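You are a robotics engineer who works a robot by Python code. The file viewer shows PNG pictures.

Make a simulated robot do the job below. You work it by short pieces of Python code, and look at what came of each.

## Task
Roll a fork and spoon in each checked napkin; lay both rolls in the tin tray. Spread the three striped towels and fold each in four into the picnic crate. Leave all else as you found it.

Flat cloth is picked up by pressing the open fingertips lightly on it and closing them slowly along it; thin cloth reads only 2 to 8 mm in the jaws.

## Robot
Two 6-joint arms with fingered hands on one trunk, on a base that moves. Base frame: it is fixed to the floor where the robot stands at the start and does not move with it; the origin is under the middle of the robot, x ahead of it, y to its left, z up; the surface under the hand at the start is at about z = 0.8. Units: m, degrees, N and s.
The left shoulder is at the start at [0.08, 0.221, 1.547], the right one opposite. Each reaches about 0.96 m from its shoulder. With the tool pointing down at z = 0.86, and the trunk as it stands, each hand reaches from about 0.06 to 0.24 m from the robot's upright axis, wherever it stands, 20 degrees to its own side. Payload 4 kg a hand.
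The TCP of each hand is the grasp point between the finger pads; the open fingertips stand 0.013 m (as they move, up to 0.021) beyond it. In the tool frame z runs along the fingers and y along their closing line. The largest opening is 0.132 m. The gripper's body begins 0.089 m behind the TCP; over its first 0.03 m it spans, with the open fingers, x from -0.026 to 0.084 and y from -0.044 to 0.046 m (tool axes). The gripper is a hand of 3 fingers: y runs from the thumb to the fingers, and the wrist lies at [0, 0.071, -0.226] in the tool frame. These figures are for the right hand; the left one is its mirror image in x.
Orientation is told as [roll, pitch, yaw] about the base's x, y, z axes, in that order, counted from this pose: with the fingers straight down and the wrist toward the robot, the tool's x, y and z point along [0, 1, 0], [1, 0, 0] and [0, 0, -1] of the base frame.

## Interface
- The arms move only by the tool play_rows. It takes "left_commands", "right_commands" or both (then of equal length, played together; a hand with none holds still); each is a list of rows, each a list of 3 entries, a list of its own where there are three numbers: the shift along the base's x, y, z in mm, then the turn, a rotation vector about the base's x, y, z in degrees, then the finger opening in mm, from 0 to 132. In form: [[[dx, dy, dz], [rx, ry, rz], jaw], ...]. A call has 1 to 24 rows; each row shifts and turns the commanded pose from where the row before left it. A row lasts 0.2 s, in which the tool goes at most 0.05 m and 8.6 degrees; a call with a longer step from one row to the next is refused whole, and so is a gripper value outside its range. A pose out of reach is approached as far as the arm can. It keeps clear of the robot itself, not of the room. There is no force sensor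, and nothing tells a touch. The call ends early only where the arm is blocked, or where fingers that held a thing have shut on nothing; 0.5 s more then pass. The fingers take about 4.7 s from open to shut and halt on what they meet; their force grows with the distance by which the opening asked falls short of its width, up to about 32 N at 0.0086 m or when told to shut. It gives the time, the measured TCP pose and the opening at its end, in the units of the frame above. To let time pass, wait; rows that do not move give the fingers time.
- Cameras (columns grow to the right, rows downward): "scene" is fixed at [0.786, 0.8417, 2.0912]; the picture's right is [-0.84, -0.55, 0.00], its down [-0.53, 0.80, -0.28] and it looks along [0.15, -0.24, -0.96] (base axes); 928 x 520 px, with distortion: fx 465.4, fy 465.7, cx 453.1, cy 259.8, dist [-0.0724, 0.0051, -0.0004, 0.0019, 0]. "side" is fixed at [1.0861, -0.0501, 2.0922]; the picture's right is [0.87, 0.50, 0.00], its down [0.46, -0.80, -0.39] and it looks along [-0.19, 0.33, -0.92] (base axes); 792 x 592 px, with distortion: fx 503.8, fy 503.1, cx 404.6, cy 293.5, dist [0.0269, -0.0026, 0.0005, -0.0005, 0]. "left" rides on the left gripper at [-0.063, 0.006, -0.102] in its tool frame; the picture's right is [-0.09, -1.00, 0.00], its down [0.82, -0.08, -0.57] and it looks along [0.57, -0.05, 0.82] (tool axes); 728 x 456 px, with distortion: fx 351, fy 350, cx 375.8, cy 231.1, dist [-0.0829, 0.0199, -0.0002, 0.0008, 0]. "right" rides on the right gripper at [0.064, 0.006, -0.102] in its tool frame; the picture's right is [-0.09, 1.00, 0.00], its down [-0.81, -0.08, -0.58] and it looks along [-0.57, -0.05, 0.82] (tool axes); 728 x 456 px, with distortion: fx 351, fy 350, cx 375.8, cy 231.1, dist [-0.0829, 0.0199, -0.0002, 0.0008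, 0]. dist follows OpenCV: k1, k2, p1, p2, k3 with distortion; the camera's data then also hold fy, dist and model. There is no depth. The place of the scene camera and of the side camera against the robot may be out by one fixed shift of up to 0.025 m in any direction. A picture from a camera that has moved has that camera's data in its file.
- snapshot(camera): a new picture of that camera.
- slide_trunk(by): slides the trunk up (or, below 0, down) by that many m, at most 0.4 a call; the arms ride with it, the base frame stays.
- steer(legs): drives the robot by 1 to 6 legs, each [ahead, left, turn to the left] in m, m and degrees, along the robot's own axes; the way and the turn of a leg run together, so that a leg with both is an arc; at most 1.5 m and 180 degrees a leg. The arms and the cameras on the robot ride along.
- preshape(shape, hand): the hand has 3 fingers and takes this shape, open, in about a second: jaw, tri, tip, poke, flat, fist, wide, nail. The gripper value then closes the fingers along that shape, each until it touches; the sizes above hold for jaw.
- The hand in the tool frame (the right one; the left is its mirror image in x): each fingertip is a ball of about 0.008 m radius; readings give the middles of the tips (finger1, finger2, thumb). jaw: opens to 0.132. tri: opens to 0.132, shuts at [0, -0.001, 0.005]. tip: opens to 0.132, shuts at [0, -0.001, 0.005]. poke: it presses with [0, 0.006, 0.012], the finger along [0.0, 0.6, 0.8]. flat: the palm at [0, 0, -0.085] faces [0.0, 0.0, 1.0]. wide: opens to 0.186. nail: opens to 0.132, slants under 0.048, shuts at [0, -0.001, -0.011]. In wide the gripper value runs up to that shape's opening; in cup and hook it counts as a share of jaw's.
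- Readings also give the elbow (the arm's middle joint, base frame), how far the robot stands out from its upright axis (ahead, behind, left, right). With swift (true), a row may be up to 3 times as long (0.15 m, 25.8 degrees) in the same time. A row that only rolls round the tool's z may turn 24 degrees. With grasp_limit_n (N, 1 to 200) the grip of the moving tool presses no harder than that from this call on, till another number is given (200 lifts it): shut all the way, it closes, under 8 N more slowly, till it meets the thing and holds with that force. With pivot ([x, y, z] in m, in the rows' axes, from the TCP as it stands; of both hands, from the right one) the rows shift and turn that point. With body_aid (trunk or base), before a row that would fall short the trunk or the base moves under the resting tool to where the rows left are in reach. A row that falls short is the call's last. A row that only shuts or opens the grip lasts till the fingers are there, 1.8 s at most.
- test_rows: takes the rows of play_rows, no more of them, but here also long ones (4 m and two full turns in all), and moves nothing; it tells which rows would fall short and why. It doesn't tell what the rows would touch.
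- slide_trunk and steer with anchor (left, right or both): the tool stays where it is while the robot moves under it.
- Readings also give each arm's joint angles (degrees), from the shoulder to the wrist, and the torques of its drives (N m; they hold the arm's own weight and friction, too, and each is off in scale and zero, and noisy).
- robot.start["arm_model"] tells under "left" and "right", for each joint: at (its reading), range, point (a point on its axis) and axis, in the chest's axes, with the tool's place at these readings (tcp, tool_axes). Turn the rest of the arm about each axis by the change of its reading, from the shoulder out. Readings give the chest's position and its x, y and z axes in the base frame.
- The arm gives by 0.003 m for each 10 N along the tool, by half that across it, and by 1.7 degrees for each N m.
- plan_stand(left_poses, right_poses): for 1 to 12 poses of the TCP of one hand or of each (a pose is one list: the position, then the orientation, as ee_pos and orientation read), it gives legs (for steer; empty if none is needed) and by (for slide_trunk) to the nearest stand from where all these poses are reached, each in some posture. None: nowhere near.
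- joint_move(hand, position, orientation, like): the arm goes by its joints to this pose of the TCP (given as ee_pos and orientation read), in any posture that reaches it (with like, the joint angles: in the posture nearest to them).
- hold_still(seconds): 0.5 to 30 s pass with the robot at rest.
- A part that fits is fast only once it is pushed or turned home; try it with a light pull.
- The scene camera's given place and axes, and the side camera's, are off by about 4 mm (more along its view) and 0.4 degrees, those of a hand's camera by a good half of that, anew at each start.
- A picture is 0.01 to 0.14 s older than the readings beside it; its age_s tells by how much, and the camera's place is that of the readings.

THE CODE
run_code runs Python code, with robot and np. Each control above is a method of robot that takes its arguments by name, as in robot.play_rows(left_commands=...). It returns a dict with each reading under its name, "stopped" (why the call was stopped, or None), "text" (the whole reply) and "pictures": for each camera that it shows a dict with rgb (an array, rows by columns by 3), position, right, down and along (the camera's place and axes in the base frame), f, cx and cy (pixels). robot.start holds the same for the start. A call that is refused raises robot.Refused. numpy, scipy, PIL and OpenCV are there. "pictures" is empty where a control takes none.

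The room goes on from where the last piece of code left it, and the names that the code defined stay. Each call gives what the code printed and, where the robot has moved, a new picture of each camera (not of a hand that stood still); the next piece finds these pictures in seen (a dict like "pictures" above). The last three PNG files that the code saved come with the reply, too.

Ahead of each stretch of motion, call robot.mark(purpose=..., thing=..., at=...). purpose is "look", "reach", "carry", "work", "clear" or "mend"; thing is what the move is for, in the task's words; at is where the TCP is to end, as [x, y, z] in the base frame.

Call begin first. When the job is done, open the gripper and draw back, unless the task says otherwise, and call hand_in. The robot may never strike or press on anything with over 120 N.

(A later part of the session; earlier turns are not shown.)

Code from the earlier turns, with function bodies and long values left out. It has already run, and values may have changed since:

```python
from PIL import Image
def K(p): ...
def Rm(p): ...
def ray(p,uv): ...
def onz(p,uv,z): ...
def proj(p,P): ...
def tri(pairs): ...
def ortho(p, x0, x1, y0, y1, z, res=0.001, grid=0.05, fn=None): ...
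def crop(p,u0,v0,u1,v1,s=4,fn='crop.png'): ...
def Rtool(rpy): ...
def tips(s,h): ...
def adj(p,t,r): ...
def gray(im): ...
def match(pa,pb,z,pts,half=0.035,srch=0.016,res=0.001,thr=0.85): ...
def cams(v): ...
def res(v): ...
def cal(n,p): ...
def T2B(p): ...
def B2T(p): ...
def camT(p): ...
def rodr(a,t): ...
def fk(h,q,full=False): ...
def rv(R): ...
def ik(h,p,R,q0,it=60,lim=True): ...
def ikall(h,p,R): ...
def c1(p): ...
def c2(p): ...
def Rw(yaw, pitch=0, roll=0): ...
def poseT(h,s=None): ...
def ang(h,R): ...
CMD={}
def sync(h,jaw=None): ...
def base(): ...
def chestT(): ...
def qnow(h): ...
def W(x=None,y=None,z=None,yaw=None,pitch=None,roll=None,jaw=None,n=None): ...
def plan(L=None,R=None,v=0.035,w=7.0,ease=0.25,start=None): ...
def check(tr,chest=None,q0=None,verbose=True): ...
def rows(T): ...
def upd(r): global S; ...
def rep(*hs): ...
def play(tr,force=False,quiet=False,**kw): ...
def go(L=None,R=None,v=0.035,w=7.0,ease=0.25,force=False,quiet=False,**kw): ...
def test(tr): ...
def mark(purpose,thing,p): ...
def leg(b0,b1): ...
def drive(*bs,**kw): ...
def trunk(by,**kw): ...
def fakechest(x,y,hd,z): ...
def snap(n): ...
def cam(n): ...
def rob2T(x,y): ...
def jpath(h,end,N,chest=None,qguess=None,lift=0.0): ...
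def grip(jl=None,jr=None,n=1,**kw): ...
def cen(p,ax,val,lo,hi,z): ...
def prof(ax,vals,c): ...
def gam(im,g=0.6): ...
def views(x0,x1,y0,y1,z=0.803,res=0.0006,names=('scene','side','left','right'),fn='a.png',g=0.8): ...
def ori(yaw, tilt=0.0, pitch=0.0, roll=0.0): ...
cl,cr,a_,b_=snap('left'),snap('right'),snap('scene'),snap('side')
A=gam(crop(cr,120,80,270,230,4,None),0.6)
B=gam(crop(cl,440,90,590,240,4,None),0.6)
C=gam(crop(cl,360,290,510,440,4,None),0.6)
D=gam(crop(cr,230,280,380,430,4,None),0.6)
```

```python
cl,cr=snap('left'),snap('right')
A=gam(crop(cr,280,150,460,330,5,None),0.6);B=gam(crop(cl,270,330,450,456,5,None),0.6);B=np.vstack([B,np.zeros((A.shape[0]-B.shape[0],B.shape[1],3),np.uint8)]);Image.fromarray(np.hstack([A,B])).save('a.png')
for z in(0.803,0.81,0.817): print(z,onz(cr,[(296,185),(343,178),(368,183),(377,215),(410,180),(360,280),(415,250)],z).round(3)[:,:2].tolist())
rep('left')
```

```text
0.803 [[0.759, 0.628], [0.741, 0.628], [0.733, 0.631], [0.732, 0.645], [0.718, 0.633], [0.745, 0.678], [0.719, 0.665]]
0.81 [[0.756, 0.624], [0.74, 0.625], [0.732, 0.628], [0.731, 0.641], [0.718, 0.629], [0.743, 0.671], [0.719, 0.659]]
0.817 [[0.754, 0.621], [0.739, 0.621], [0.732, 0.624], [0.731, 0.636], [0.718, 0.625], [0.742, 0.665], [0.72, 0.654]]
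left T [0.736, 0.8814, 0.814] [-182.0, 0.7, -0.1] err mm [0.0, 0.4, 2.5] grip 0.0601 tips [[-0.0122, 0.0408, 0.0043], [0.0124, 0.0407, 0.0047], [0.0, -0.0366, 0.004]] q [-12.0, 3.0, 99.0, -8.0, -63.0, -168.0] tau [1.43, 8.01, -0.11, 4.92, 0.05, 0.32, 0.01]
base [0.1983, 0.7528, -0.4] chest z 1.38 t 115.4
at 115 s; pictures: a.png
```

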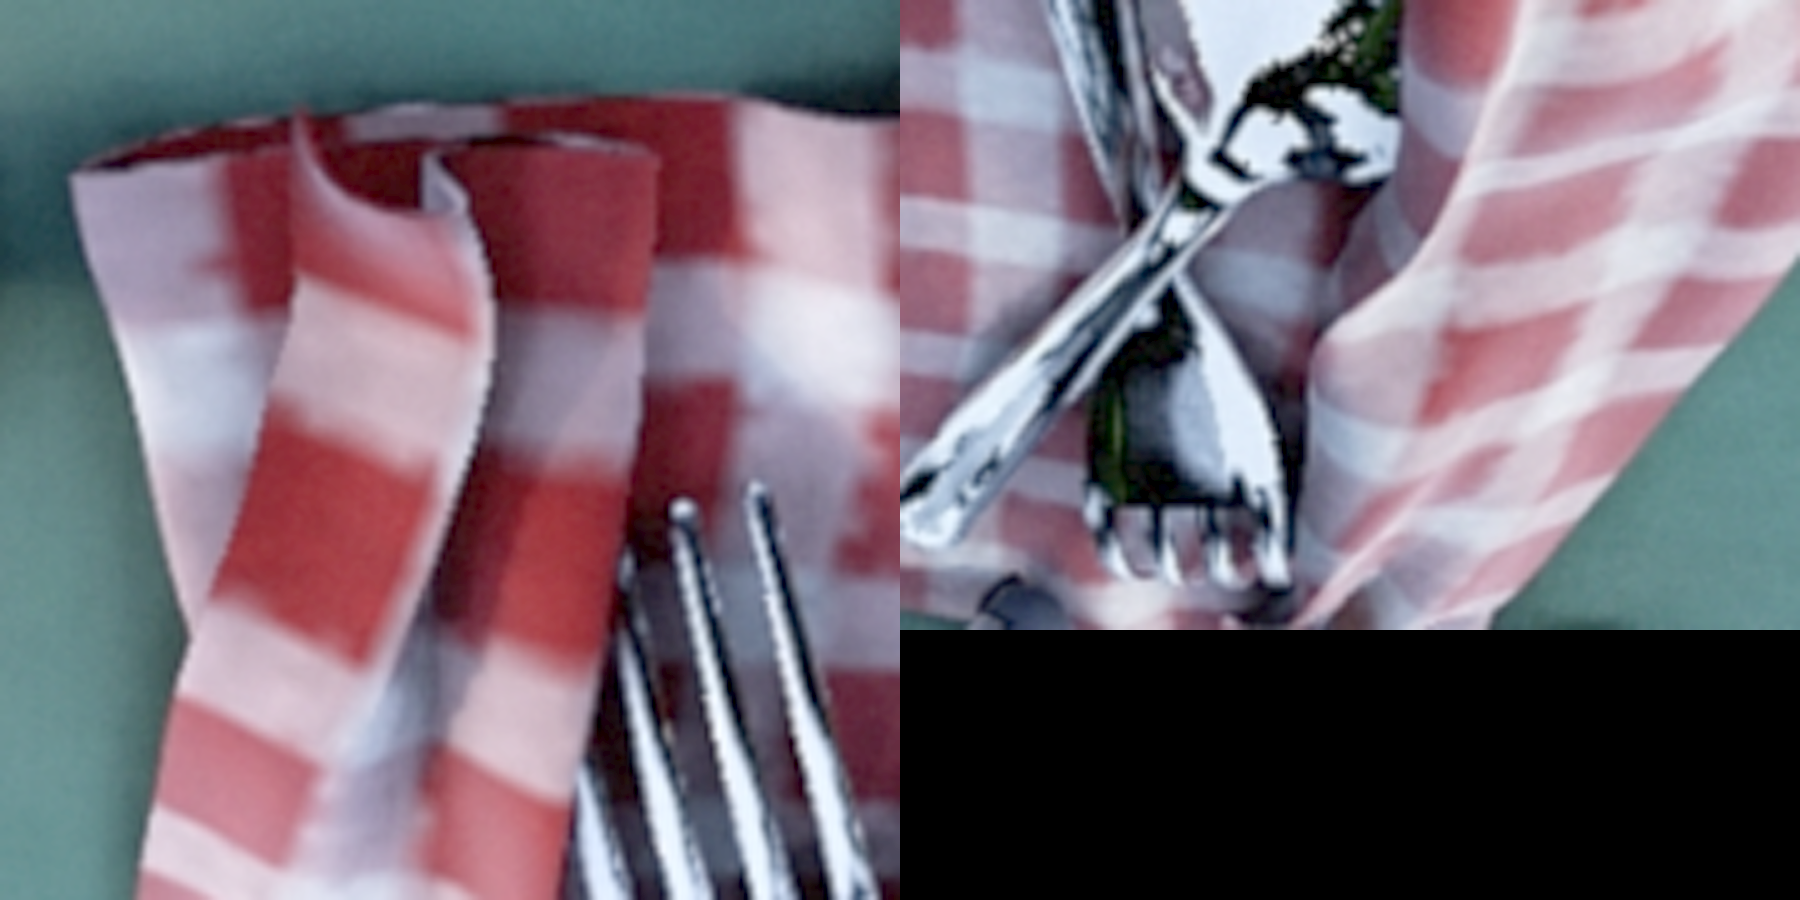

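```python
go(None,[W(0.729,0.639,0.832,jaw=64,n=2),W(0.7105,0.641,0.832,**ori(176,-0.8),jaw=35,n=6),W(z=0.8118,n=3),W(n=1)],ease=0,quiet=True);rep('right')
Image.fromarray(gam(snap('right')['rgb'])).save('a.png')
go([W(jaw=60,n=8),W(n=1)],[W(0.7245,0.639,**ori(176,1.0),jaw=66,n=8),W(n=1)],ease=0,quiet=True);rep()
```

```text
right T [0.7114, 0.6396, 0.8149] [176.1, -1.0, -0.1] err mm [0.9, -1.4, 3.1] grip 0.0355 tips [[0.0117, 0.0256, 0.0052], [-0.0114, 0.027, 0.0047], [0.0001, -0.0255, 0.0037]] q [-18.0, 0.0, 102.0, -15.0, -64.0, -157.0] tau [-0.96, 1.32, 1.06, 5.78, 0.02, 0.41, -0.27]
base [0.1983, 0.7528, -0.4] chest z 1.3801 t 118.2
left T [0.7355, 0.8815, 0.8134] [-182.0, 0.8, -0.1] err mm [-0.5, 0.5, 1.9] grip 0.0331 tips [[-0.0122, 0.0231, 0.0049], [0.0129, 0.0227, 0.0042], [0.0002, -0.0229, 0.0034]] q [-12.0, 3.0, 99.0, -8.0, -63.0, -168.0] tau [1.18, 8.62, 0.12, 5.0, 0.16, 0.51, 0.13]
right T [0.7252, 0.6382, 0.814] [176.1, 0.4, -0.1] err mm [0.7, -0.8, 2.2] grip 0.0339 tips [[0.0116, 0.02, 0.0041], [-0.0123, 0.0245, 0.0053], [0.0008, -0.0242, 0.003]] q [-17.0, 3.0, 99.0, -14.0, -65.0, -158.0] tau [-0.53, 0.65, 1.35, 7.77, -0.01, 0.12, -0.26]
base [0.1983, 0.7528, -0.4] chest z 1.38 t 120.6
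at 121 s; pictures: scene, right, left, side, a.png
```

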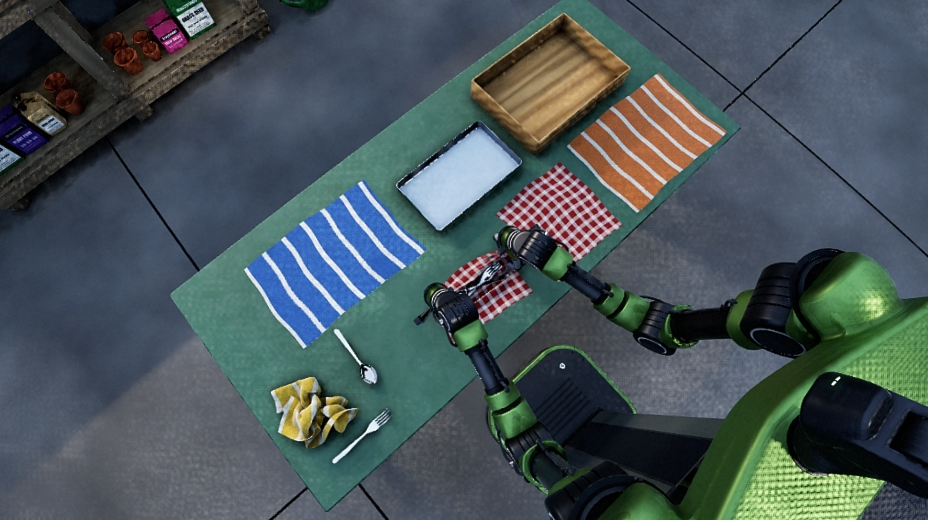

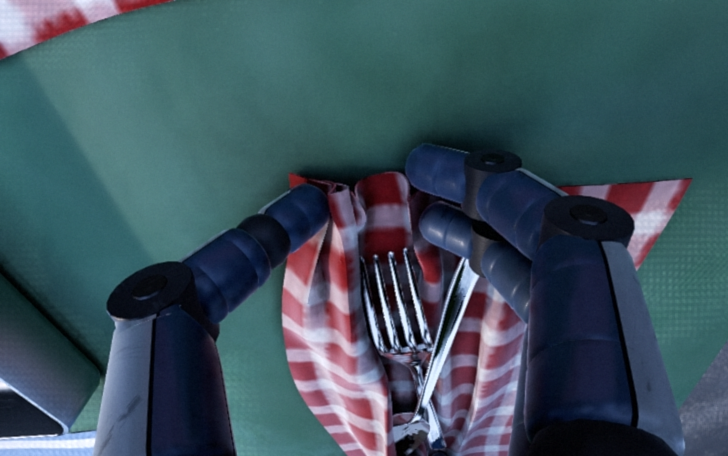

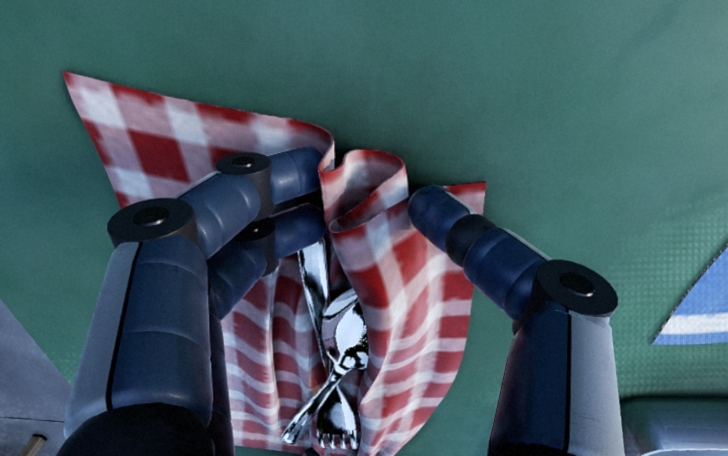

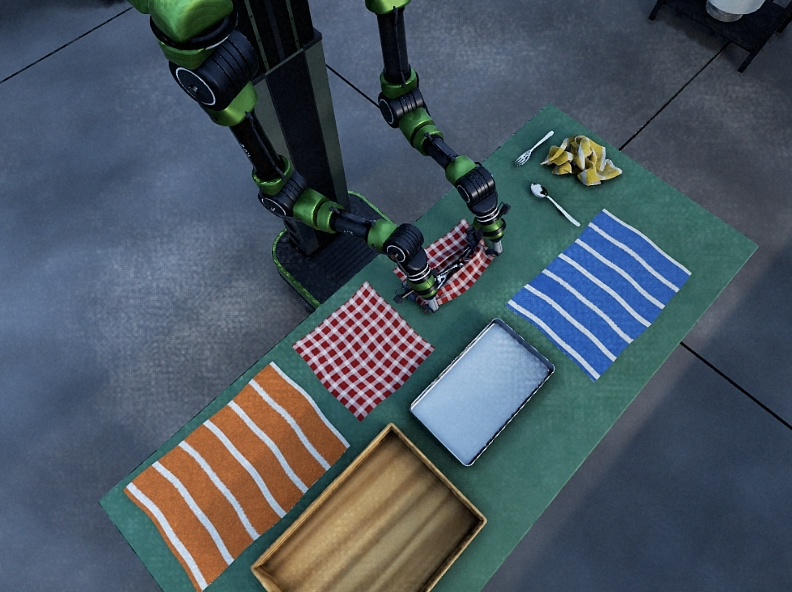

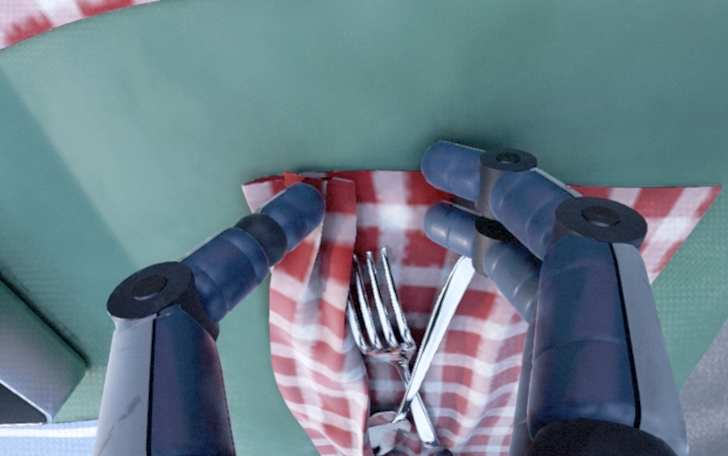

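```python
go([W(0.738,z=0.822,**ori(-182,18),n=4),W(0.752,z=0.8225,n=3)],[W(0.728,z=0.822,**ori(176,18),n=4),W(0.742,0.638,z=0.8225,n=3)],ease=0.1);rep()
```

```text
left 8 rows err 0.0001 margin [95.0, 70.0, 50.0, 156.0, 35.0, 1.0] maxstep 6.0 end [-10.0, 17.0, 83.0, -3.0, -79.0, -171.0]
right 8 rows err 0.0001 margin [90.0, 70.0, 49.0, 150.0, 35.0, 9.0] maxstep 6.0 end [-13.0, 17.0, 84.0, -6.0, -80.0, -163.0]
arm gap (axes) 0.240
left T [0.7513, 0.8815, 0.8252] [-182.1, 17.8, 0.7] err mm [-0.7, 0.5, 2.7] grip 0.0554 tips [[-0.0118, 0.0367, 0.0054], [0.0122, 0.0366, 0.0052], [-0.0001, -0.0357, 0.0043]] q [-11.0, 16.0, 85.0, -4.0, -80.0, -171.0] tau [1.03, 12.33, 0.34, 5.42, 0.05, 0.57, 0.13]
right T [0.7433, 0.6382, 0.8276] [175.8, 16.8, 1.2] err mm [1.3, 0.2, 5.1] grip 0.0679 tips [[0.0117, 0.0397, 0.0062], [-0.0123, 0.0397, 0.0051], [0.0002, -0.0441, 0.0039]] q [-13.0, 16.0, 87.0, -7.0, -80.0, -163.0] tau [-1.1, 1.86, 1.39, 3.16, 0.0, 0.26, -0.47]
base [0.1983, 0.7528, -0.4] chest z 1.3801 t 122.7
at 123 s; pictures: scene, right, left, side
```

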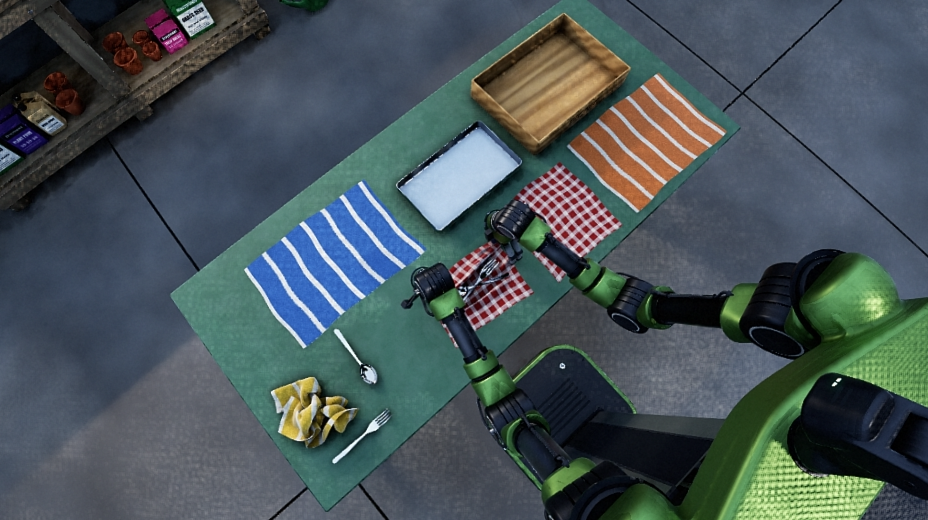

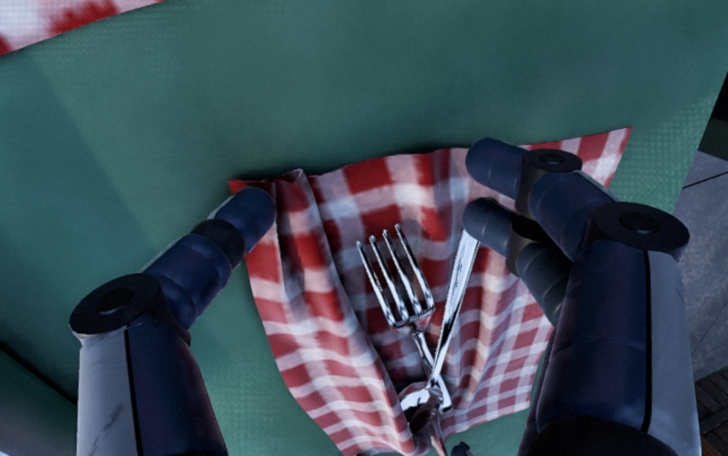

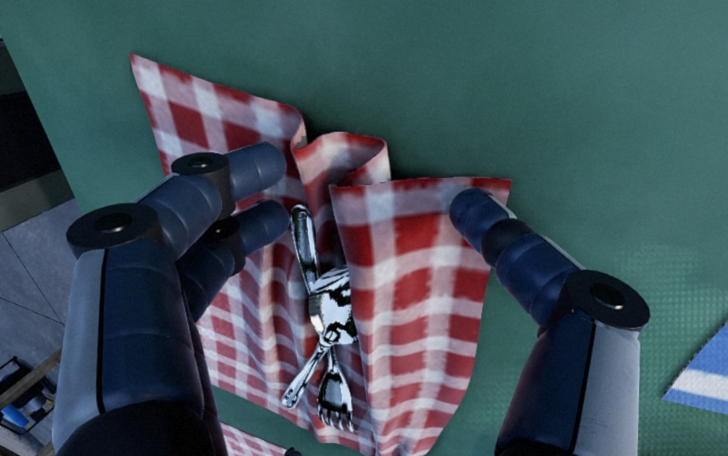

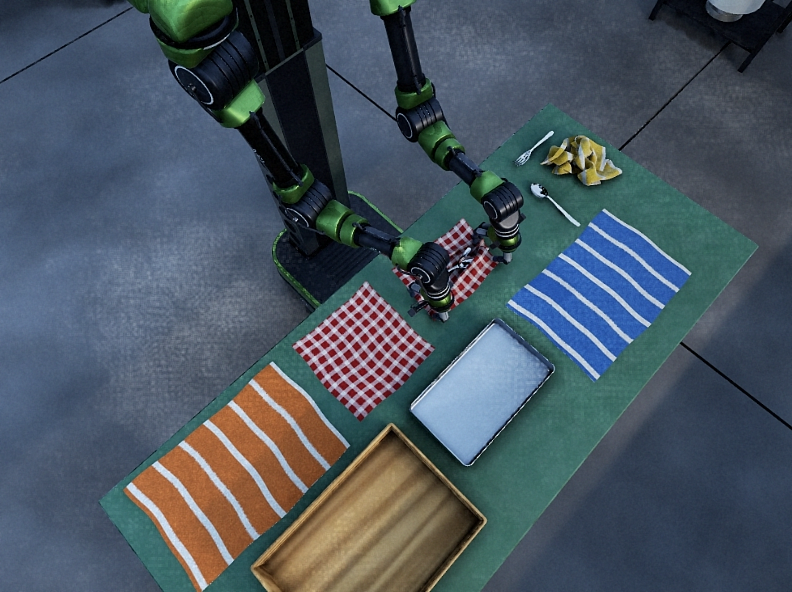

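```python
go([W(0.80,0.880,0.8225,**ori(-179,17),n=4),W(0.852,0.878,0.8185,**ori(-178,11),n=4)],[W(0.78,0.637,0.8255,**ori(176,17),n=4),W(0.817,0.634,0.8205,**ori(176,11),n=4)],ease=0.2);rep()
views(0.55,0.92,0.58,0.95,z=0.803,res=0.0006)
```

```text
left 9 rows err 0.0001 margin [97.0, 83.0, 61.0, 158.0, 36.0, 1.0] maxstep 3.0 end [-9.0, 30.0, 63.0, -6.0, -64.0, -167.0]
right 9 rows err 0.0001 margin [94.0, 83.0, 63.0, 156.0, 35.0, 8.0] maxstep 2.0 end [-12.0, 24.0, 72.0, -8.0, -69.0, -164.0]
arm gap (axes) 0.243
left T [0.8524, 0.8779, 0.8221] [-177.9, 10.7, -0.6] err mm [0.4, -0.1, 3.6] grip 0.0605 tips [[-0.0117, 0.0376, 0.0049], [0.0124, 0.0381, 0.0055], [-0.0004, -0.0398, 0.0044]] q [-10.0, 28.0, 66.0, -6.0, -66.0, -167.0] tau [1.31, 13.97, -0.2, 4.93, -0.08, 0.5, 0.09]
right T [0.8183, 0.6337, 0.8222] [175.9, 10.7, 0.8] err mm [1.3, -0.3, 1.7] grip 0.0655 tips [[0.0117, 0.0397, 0.0062], [-0.0123, 0.0397, 0.0051], [-0.0006, -0.0416, 0.004]] q [-12.0, 23.0, 74.0, -8.0, -69.0, -164.0] tau [-1.2, 6.95, 0.81, 7.19, -0.1, 0.34, -0.33]
base [0.1983, 0.7528, -0.4] chest z 1.38 t 125.5
at 125 s; pictures: scene, right, left, side, a.png
```

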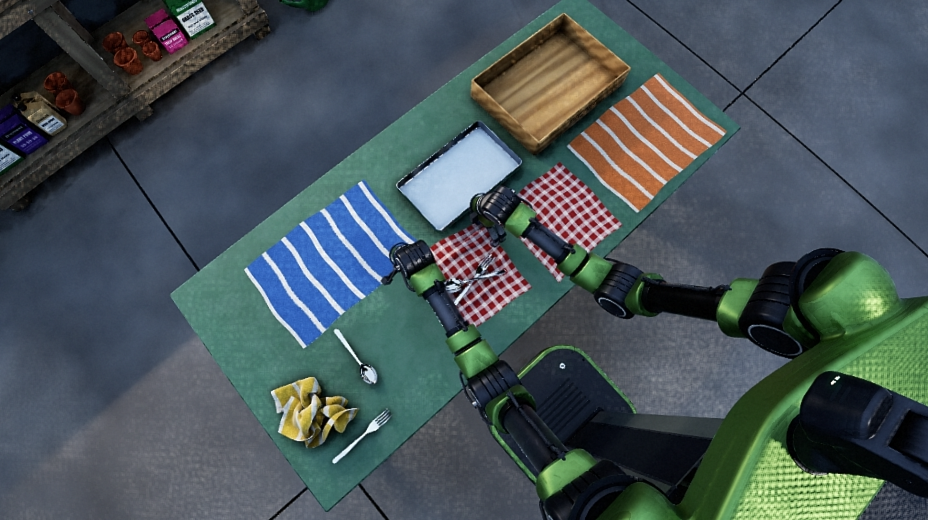

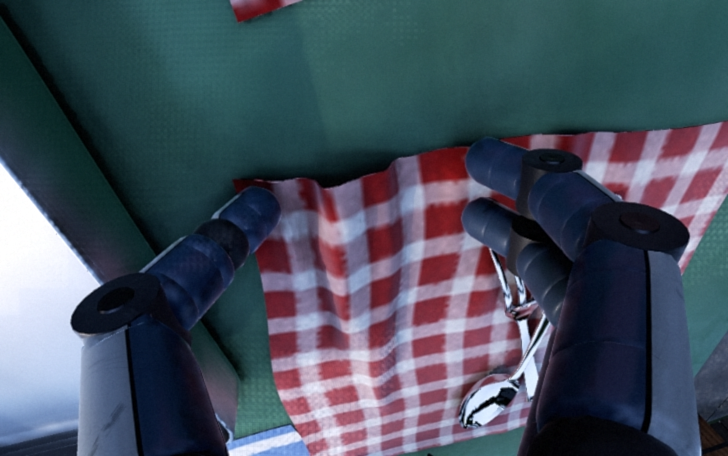

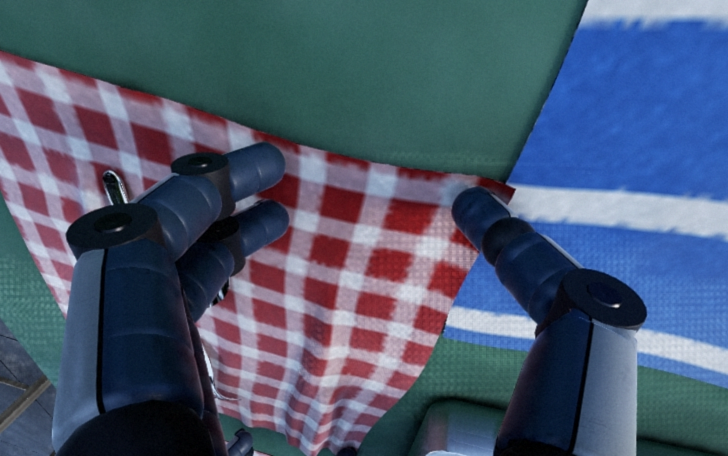

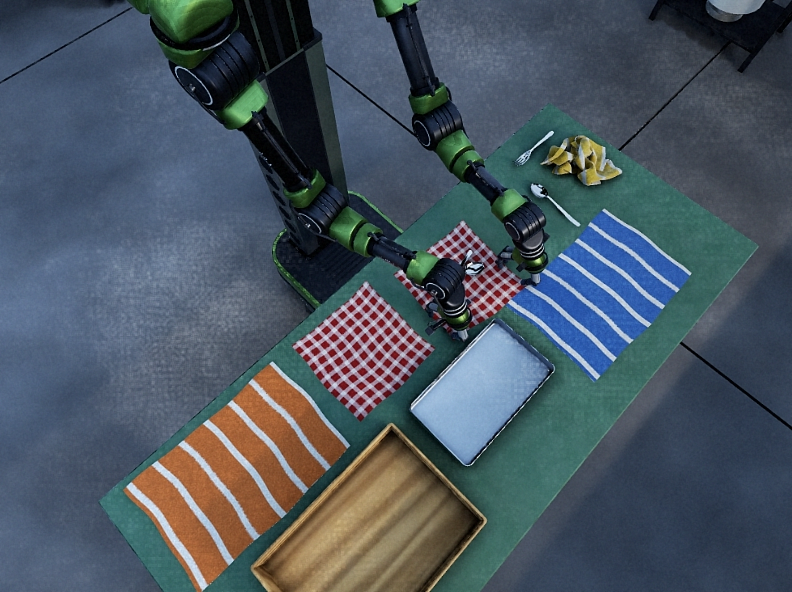

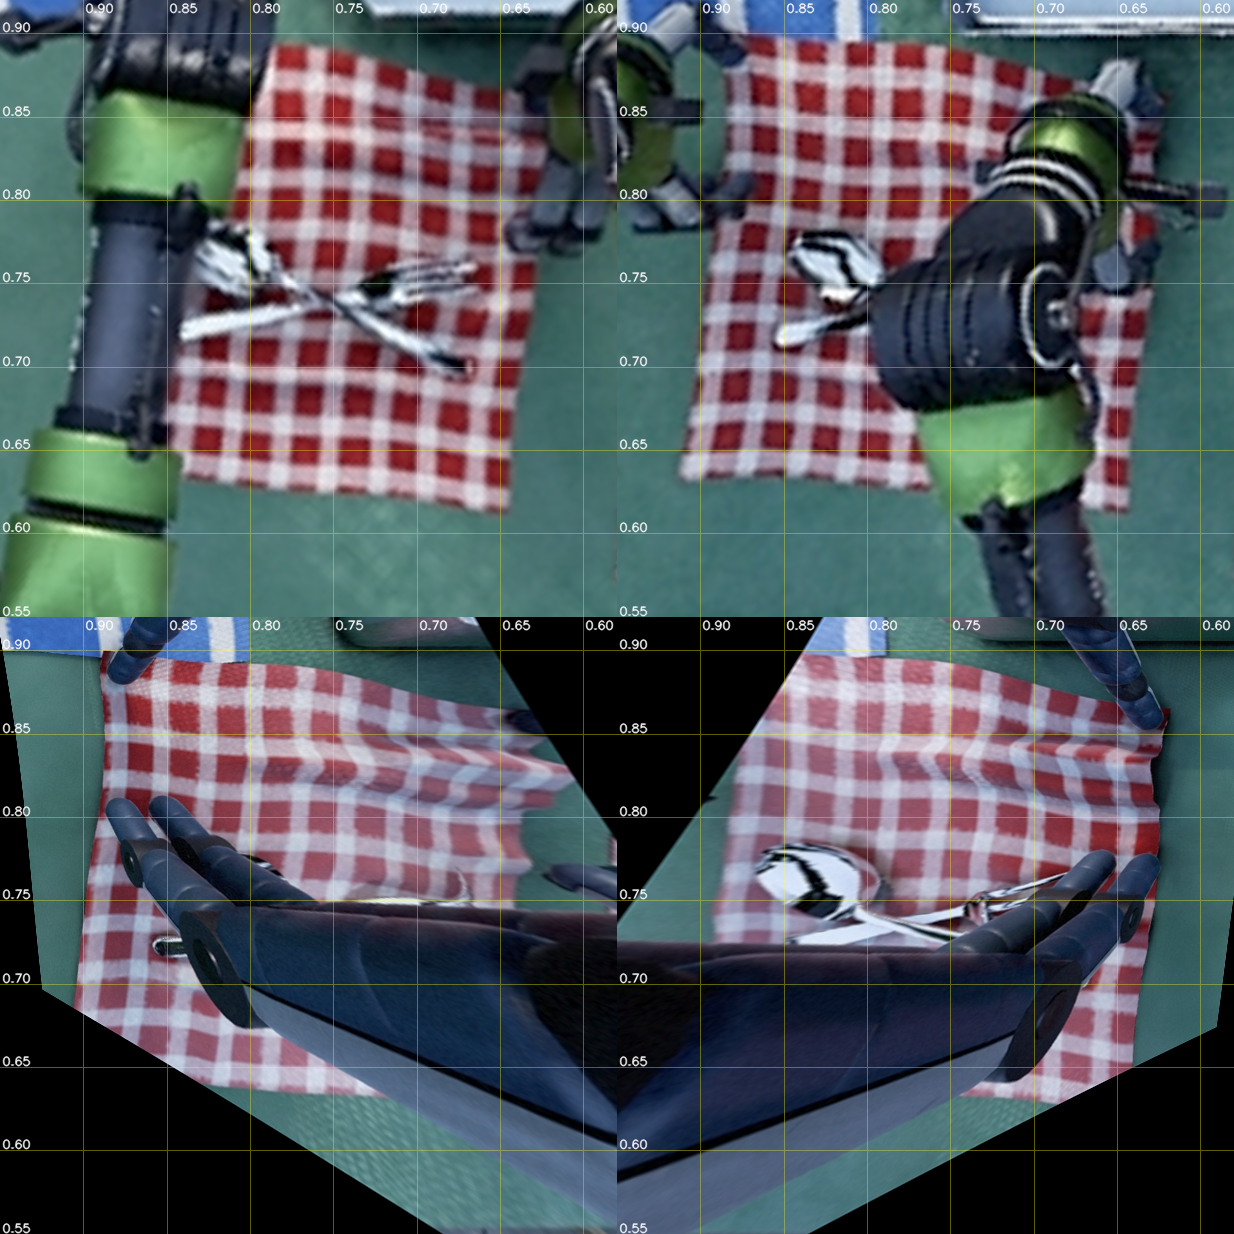

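```python
TB={'left':0.8,'right':-0.7}
def tilt0(h,jaw): return TB[h]+np.degrees(1.1/(max(jaw,2)+16.5))
mark('reach','checked napkin',[0.660,0.888,0.8095])
go([W(0.848,0.879,0.846,n=2),W(0.70,0.886,0.858,**ori(-181,3),jaw=36),W(0.660,0.888,0.835,**ori(-183,tilt0('left',32)),jaw=32,n=2.5)],
   [W(0.812,0.636,0.848,n=2),W(0.68,0.663,0.858,**ori(176,2),jaw=36),W(0.642,0.668,0.835,**ori(175,tilt0('right',32)),jaw=32,n=2.5)],v=0.03);rep()
views(0.58,0.80,0.60,0.95,z=0.802,res=0.0005,names=('left','right'))
```

```text
left 11 rows err 0.0000 margin [93.0, 60.0, 34.0, 157.0, 41.0, 3.0] maxstep 10.0 end [-14.0, -6.0, 113.0, -7.0, -69.0, -169.0]
right 11 rows err 0.0001 margin [81.0, 60.0, 35.0, 144.0, 39.0, 8.0] maxstep 8.0 end [-26.0, -6.0, 112.0, -20.0, -72.0, -149.0]
arm gap (axes) 0.219
left T [0.6603, 0.8887, 0.8356] [-183.1, 2.3, 0.1] err mm [0.3, 0.7, 0.6] grip 0.0316 tips [[-0.0126, 0.0243, 0.005], [0.0125, 0.0244, 0.0057], [0.0001, -0.0264, 0.004]] q [-14.0, -7.0, 113.0, -7.0, -69.0, -169.0] tau [1.5, 5.68, -0.55, 6.36, 0.09, 0.65, 0.07]
right T [0.6433, 0.6677, 0.8348] [175.0, 0.3, 0.0] err mm [1.3, -0.3, -0.2] grip 0.0308 tips [[0.0119, 0.0243, 0.0063], [-0.0128, 0.0254, 0.0062], [0.0003, -0.0259, 0.0041]] q [-26.0, -7.0, 113.0, -20.0, -71.0, -149.0] tau [-1.22, 1.12, 0.62, 9.24, 0.0, 0.43, -0.29]
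base [0.1983, 0.7528, -0.4] chest z 1.3799 t 128.2
at 128 s; pictures: scene, right, left, side, a.png
```

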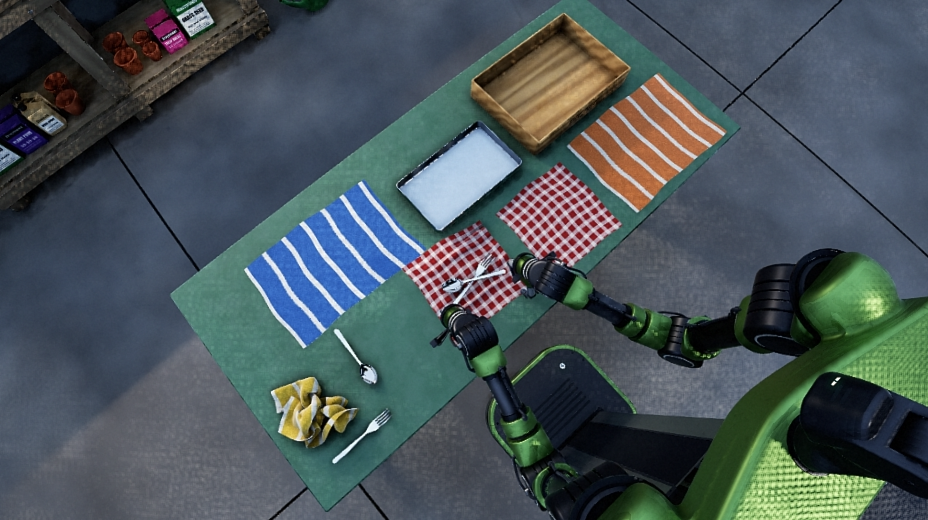

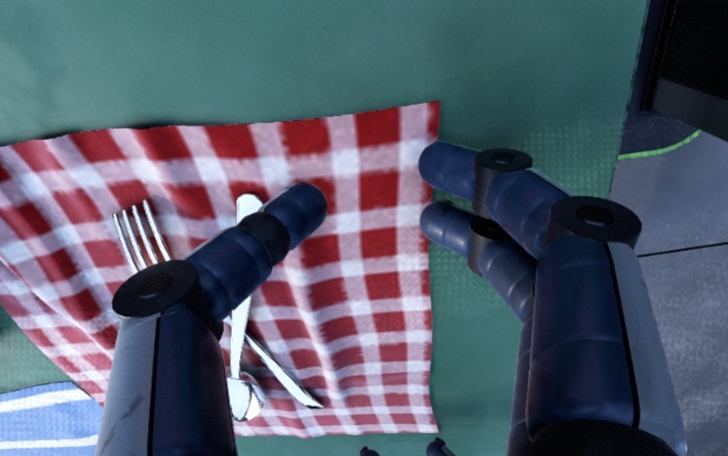

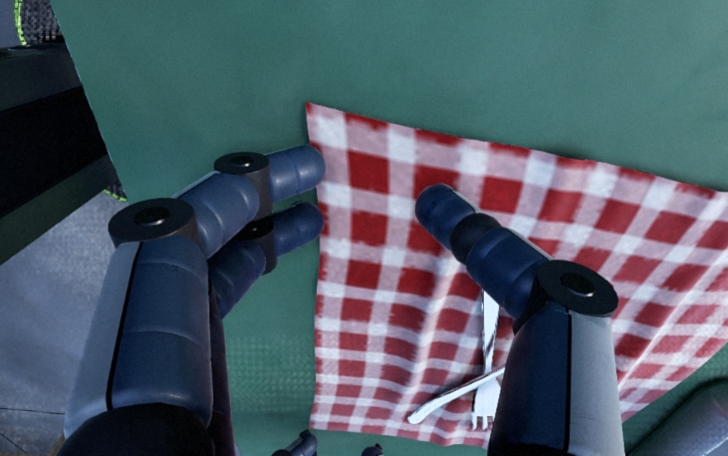

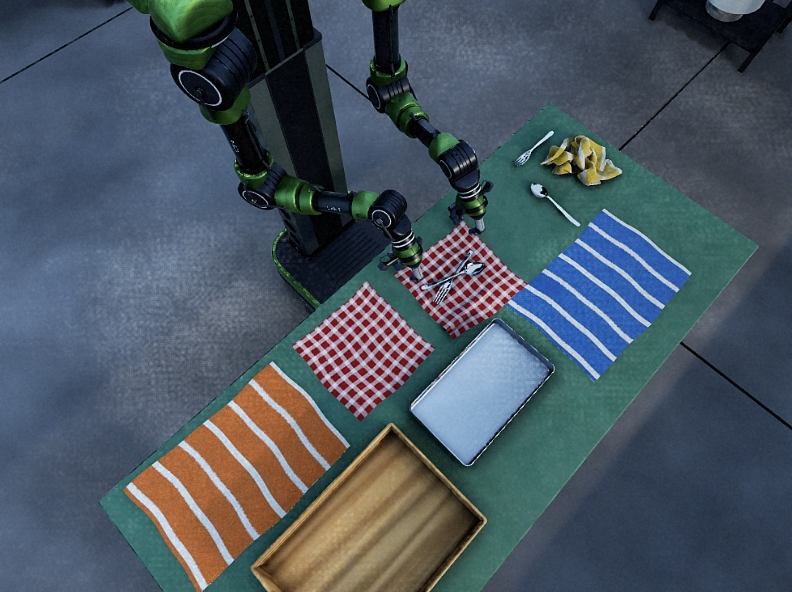

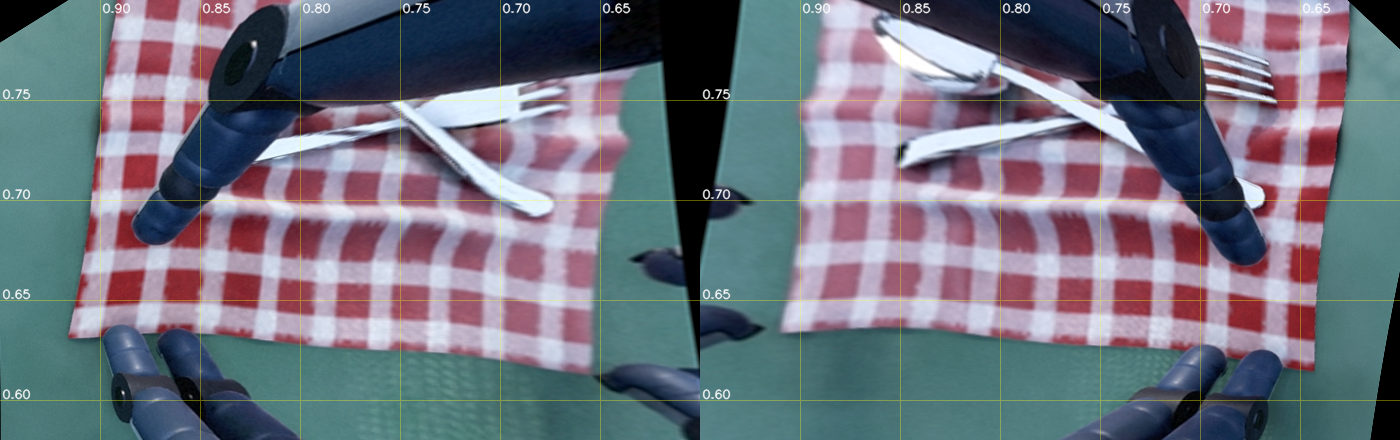

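```python
def closetraj(h,yaw,z0,z1,step=3.5,j_end=0,shift=(0,0),n=None,extra=2):
    c=CMD[h].copy();j0=c[6];n=n or int(np.floor((j0-j_end)/step));js=np.r_[np.linspace(j0,j_end,n+1),[j_end]*extra]
    T=[c]
    for i in range(1,len(js)):
        ja=js[max(i-1,0)];f=(j0-ja)/(j0-j_end);o=ori(yaw,tilt0(h,max(ja,4)))
        T.append(np.r_[c[0]+shift[0]*f,c[1]+shift[1]*f,z0+(z1-z0)*f,o['yaw'],o['pitch'],o['roll'],js[i]])
    return np.array(T)
def hands(fn='a.png',box=None):
    if box is None: Image.fromarray(np.hstack([gam(snap('left')['rgb']),gam(snap('right')['rgb'])])).save(fn)
    else: Image.fromarray(np.hstack([gam(crop(snap(n),*box,4,None),0.55) for n in('left','right')])).save(fn)
go([W(0.6615,0.889,0.8095,n=3.5),W(n=1)],[W(0.646,0.668,0.8095,n=3.5),W(n=1)],quiet=True,grasp_limit_n=20);rep()
play({'left':closetraj('left',-183,0.8095,0.809),'right':closetraj('right',175,0.8095,0.809)},quiet=True);rep()
hands('a.png',(280,110,480,310))
```

```text
left T [0.6617, 0.8888, 0.8145] [-183.1, 1.7, -0.0] err mm [0.2, -0.2, 5.0] grip 0.032 tips [[-0.0126, 0.0243, 0.005], [0.0125, 0.0244, 0.0057], [0.0001, -0.025, 0.0036]] q [-14.0, -7.0, 110.0, -7.0, -65.0, -168.0] tau [2.67, 2.62, -0.26, 2.52, 0.04, -0.15, 0.01]
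right T [0.6465, 0.6673, 0.8148] [175.1, 0.3, 0.1] err mm [0.5, -0.7, 5.3] grip 0.032 tips [[0.0114, 0.0246, 0.0049], [-0.0116, 0.0249, 0.0055], [0.0003, -0.0259, 0.0041]] q [-25.0, -7.0, 109.0, -20.0, -68.0, -148.0] tau [-0.22, -1.72, 1.05, 4.6, 0.0, 0.19, -0.38]
base [0.1982, 0.7528, -0.4] chest z 1.3803 t 129.5
left T [0.6614, 0.8892, 0.8116] [-183.1, 3.8, 0.1] err mm [-0.1, 0.2, 2.6] grip 0.0039 tips [[-0.0123, 0.0027, 0.0018], [0.0118, 0.0038, 0.0034], [-0.0005, -0.0026, 0.0001]] q [-13.0, -6.0, 109.0, -7.0, -67.0, -169.0] tau [1.54, 4.43, -0.01, 3.19, -0.14, -0.09, 0.02]
right T [0.6468, 0.6674, 0.8113] [175.0, 2.3, 0.1] err mm [0.8, -0.6, 2.3] grip 0.009 tips [[0.0127, 0.0057, 0.0018], [-0.0119, 0.0061, 0.0019], [0.001, -0.0047, 0.0001]] q [-25.0, -6.0, 108.0, -19.0, -70.0, -149.0] tau [0.05, -0.93, 0.99, 6.71, -0.14, 0.35, -0.41]
base [0.1983, 0.7528, -0.4] chest z 1.38 t 132.2
at 132 s; pictures: scene, right, left, side, a.png
```

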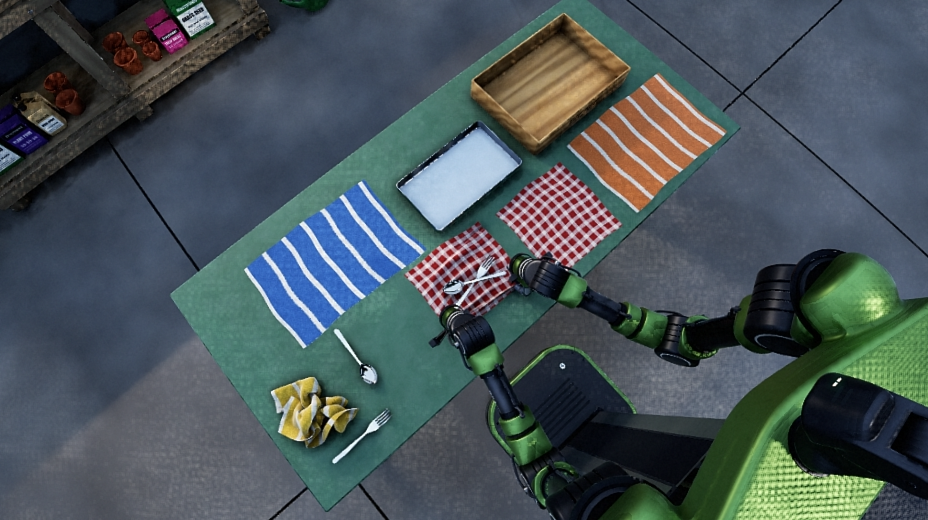

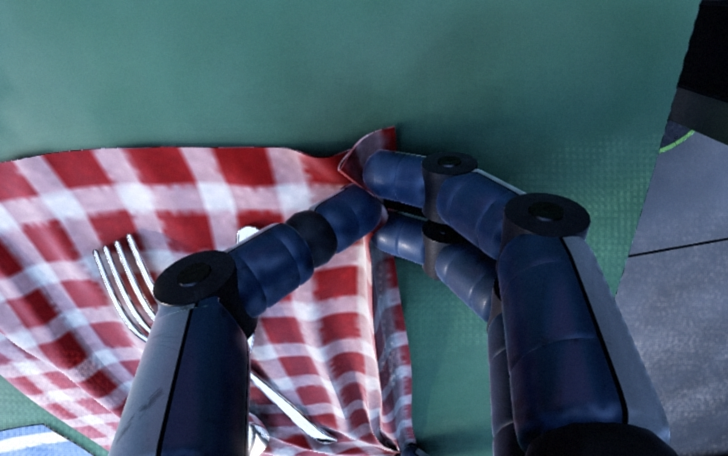

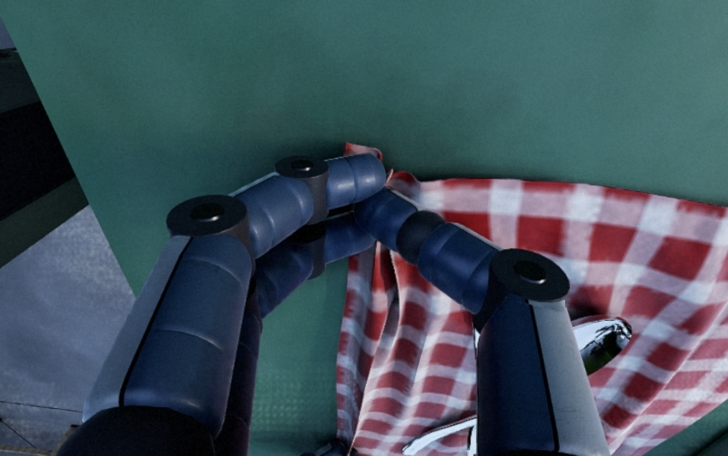

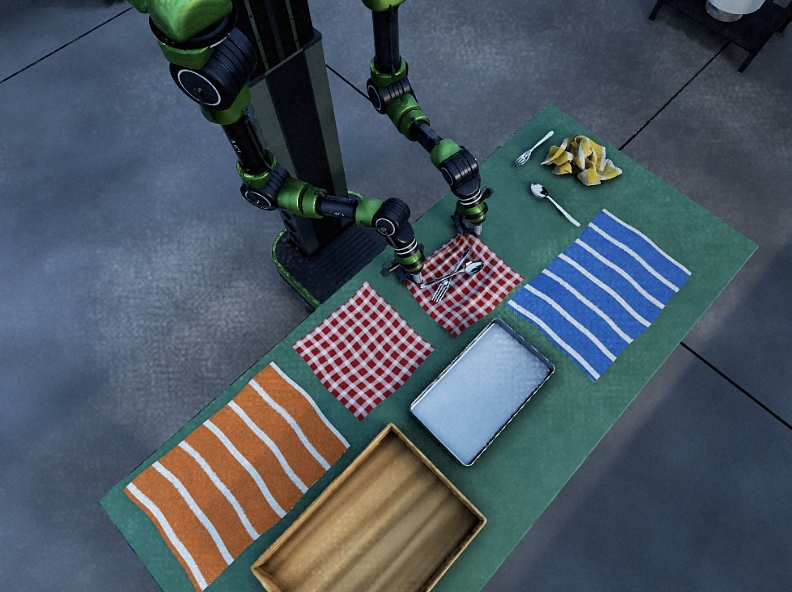

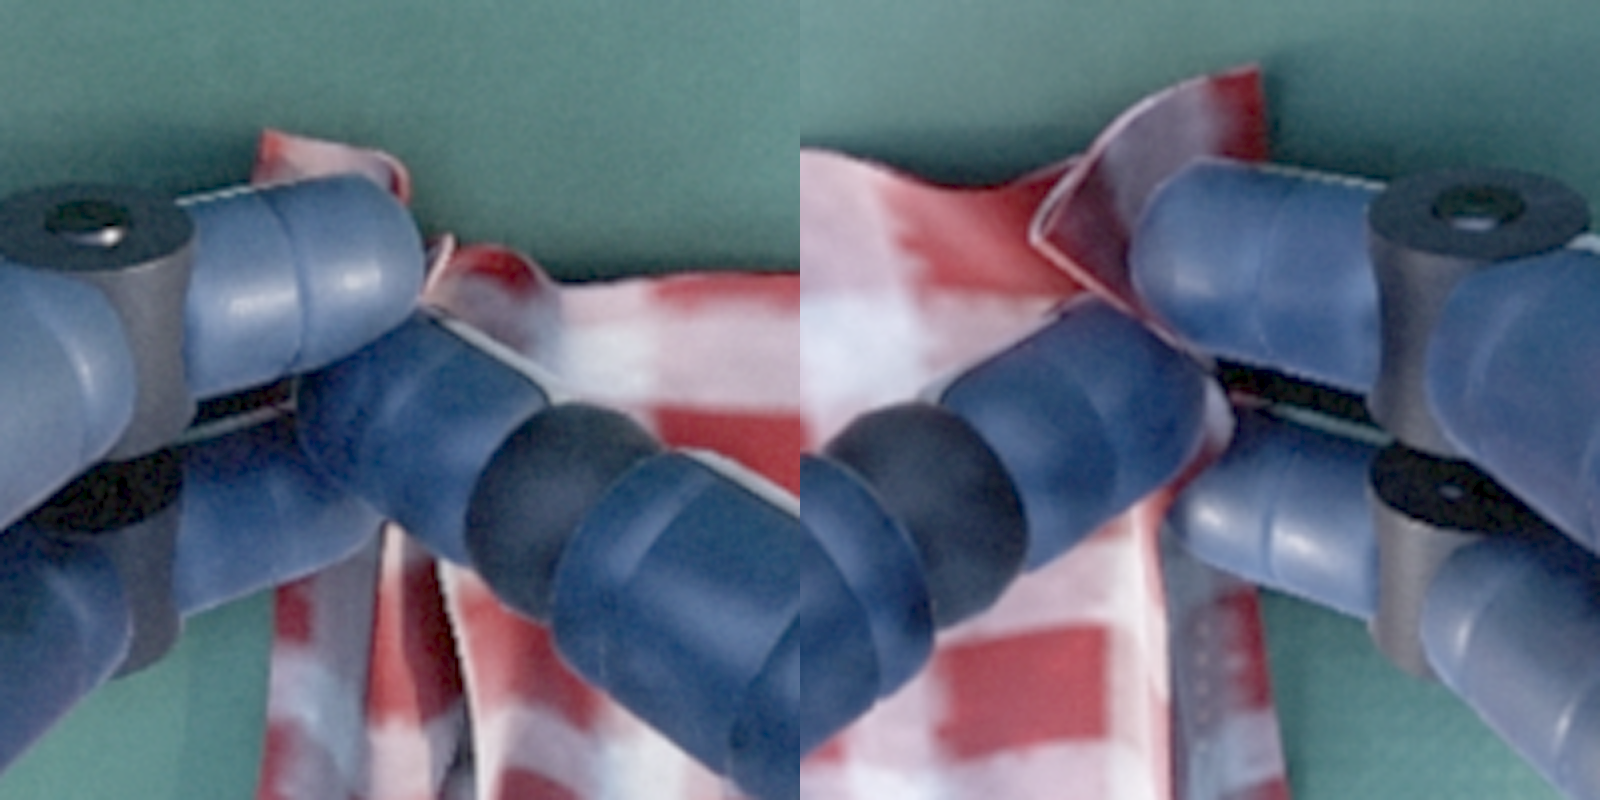

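```python
mark('work','checked napkin',[0.772,0.877,0.836])
go([W(0.667,0.888,0.832,n=3)],[W(0.652,0.667,0.832,n=3)],quiet=True,grasp_limit_n=14);rep()
hands('a.png',(280,110,480,310))
```

```text
STOPPED: stopped in row 4 (left hand): the held thing left the tool; the commanded pose is now the measured one
time: 133.9
left_ee_pos: [0.8741, 0.6856, 0.8324]
left_orientation: [0.1, -3.9, 161.9]
left_grip_width: 0.0
left_shape: jaw
left_fingertips: [[-0.0116, 0.0045, 0.0046], [0.0123, 0.0045, 0.0053], [-0.0007, -0.0052, 0.0029]]
left_joint angles: [-13.4, -4.9, 0.0, 111.3, -6.6, -70.7, -169.2]
left_joint torques: [1.47, 6.92, 0.34, 5.67, 0.04, 0.66, 0.14]
left_elbow: [0.523, 0.866, 1.003]
right_ee_pos: [0.8029, 0.4746, 0.8319]
right_orientation: [0.1, -2.4, 160.0]
right_grip_width: 0.0051
right_shape: jaw
right_fingertips: [[0.012, 0.0065, 0.003], [-0.012, 0.0059, 0.003], [-0.0002, -0.0052, 0.0004]]
Traceback (most recent call last):
  File "code51", line 3, in <module>
    go([W(0.667,0.888,0.832,n=3)],[W(0.652,0.667,0.832,n=3)],quiet=True,grasp_limit_n=14);rep()
    ~~^^^^^^^^^^^^^^^^^^^^^^^^^^^^^^^^^^^^^^^^^^^^^^^^^^^^^^^^^^^^^^^^^^^^^^^^^^^^^^^^^^^
  File "code9", line 95, in go
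    def go(L=None,R=None,v=0.035,w=7.0,ease=0.25,force=False,quiet=False,**kw): return play(plan(L,R,v,w,ease),force,quiet,**kw)
                                                                                       ~~~~^^^^^^^^^^^^^^^^^^^^^^^^^^^^^^^^^^^^^
  File "code9", line 93, in play
    raise RuntimeError('stopped')
RuntimeError: stopped
at 134 s; pictures: scene, right, left, side
```

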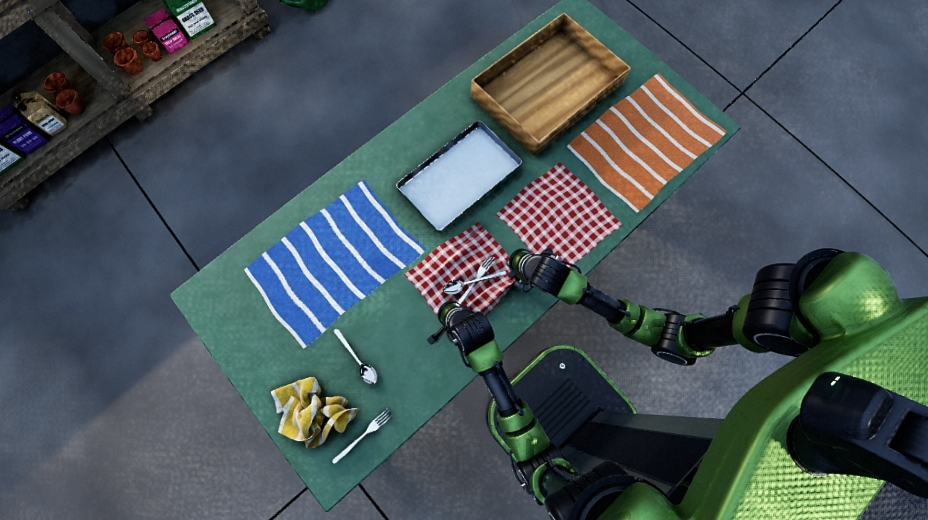

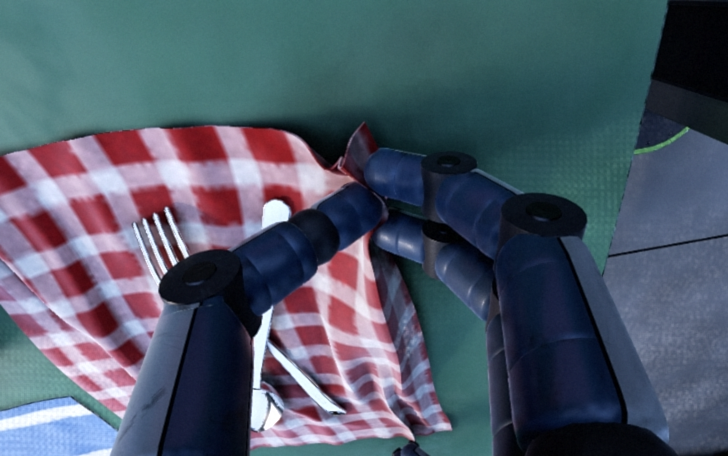

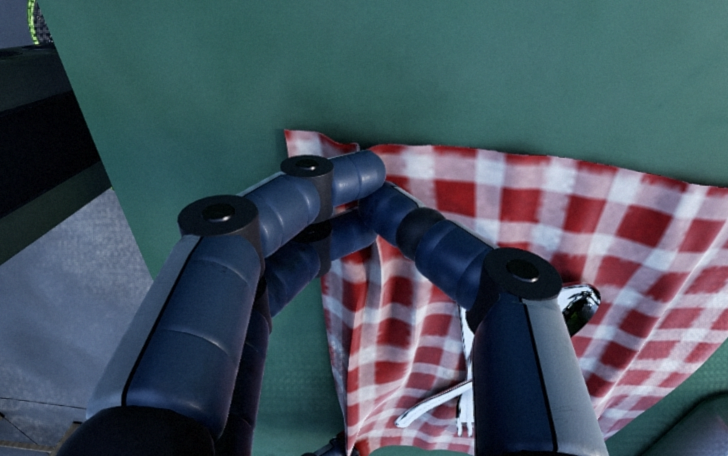

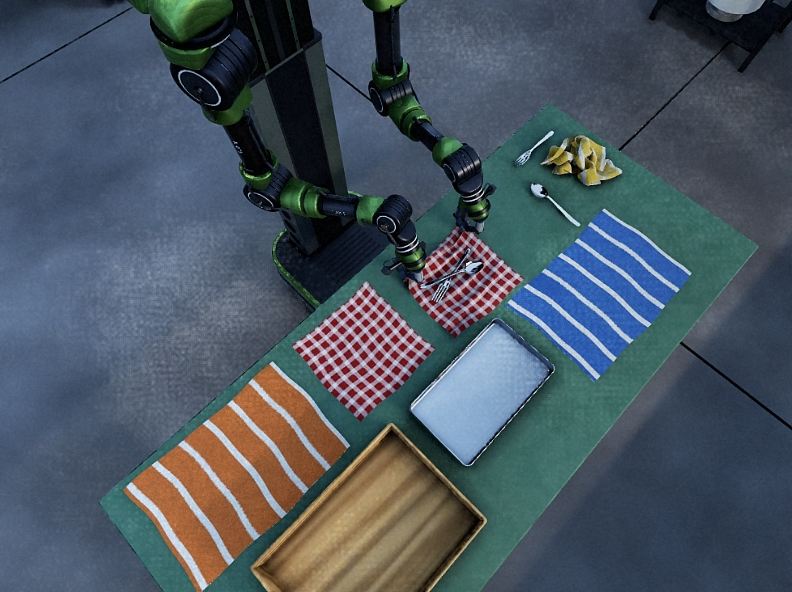

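```python
mark('mend','checked napkin',[0.668,0.878,0.8095])
go([W(0.668,0.880,0.832,**ori(-183,tilt0('left',38)),jaw=38,n=7),W(n=1)],None,ease=0,quiet=True);rep('left')
views(0.60,0.76,0.75,0.95,z=0.803,res=0.0003,names=('left','right'))
```

```text
left T [0.6683, 0.8795, 0.8321] [-183.1, 1.9, 0.3] err mm [0.3, -0.5, 0.1] grip 0.0374 tips [[-0.0118, 0.0275, 0.0049], [0.0119, 0.027, 0.0048], [0.0002, -0.0279, 0.0035]] q [-15.0, -6.0, 112.0, -8.0, -69.0, -167.0] tau [0.67, 6.98, 0.04, 6.39, 0.08, 0.56, 0.09]
base [0.1983, 0.7528, -0.4] chest z 1.3799 t 136.5
at 137 s; pictures: scene, left, side, a.png
```

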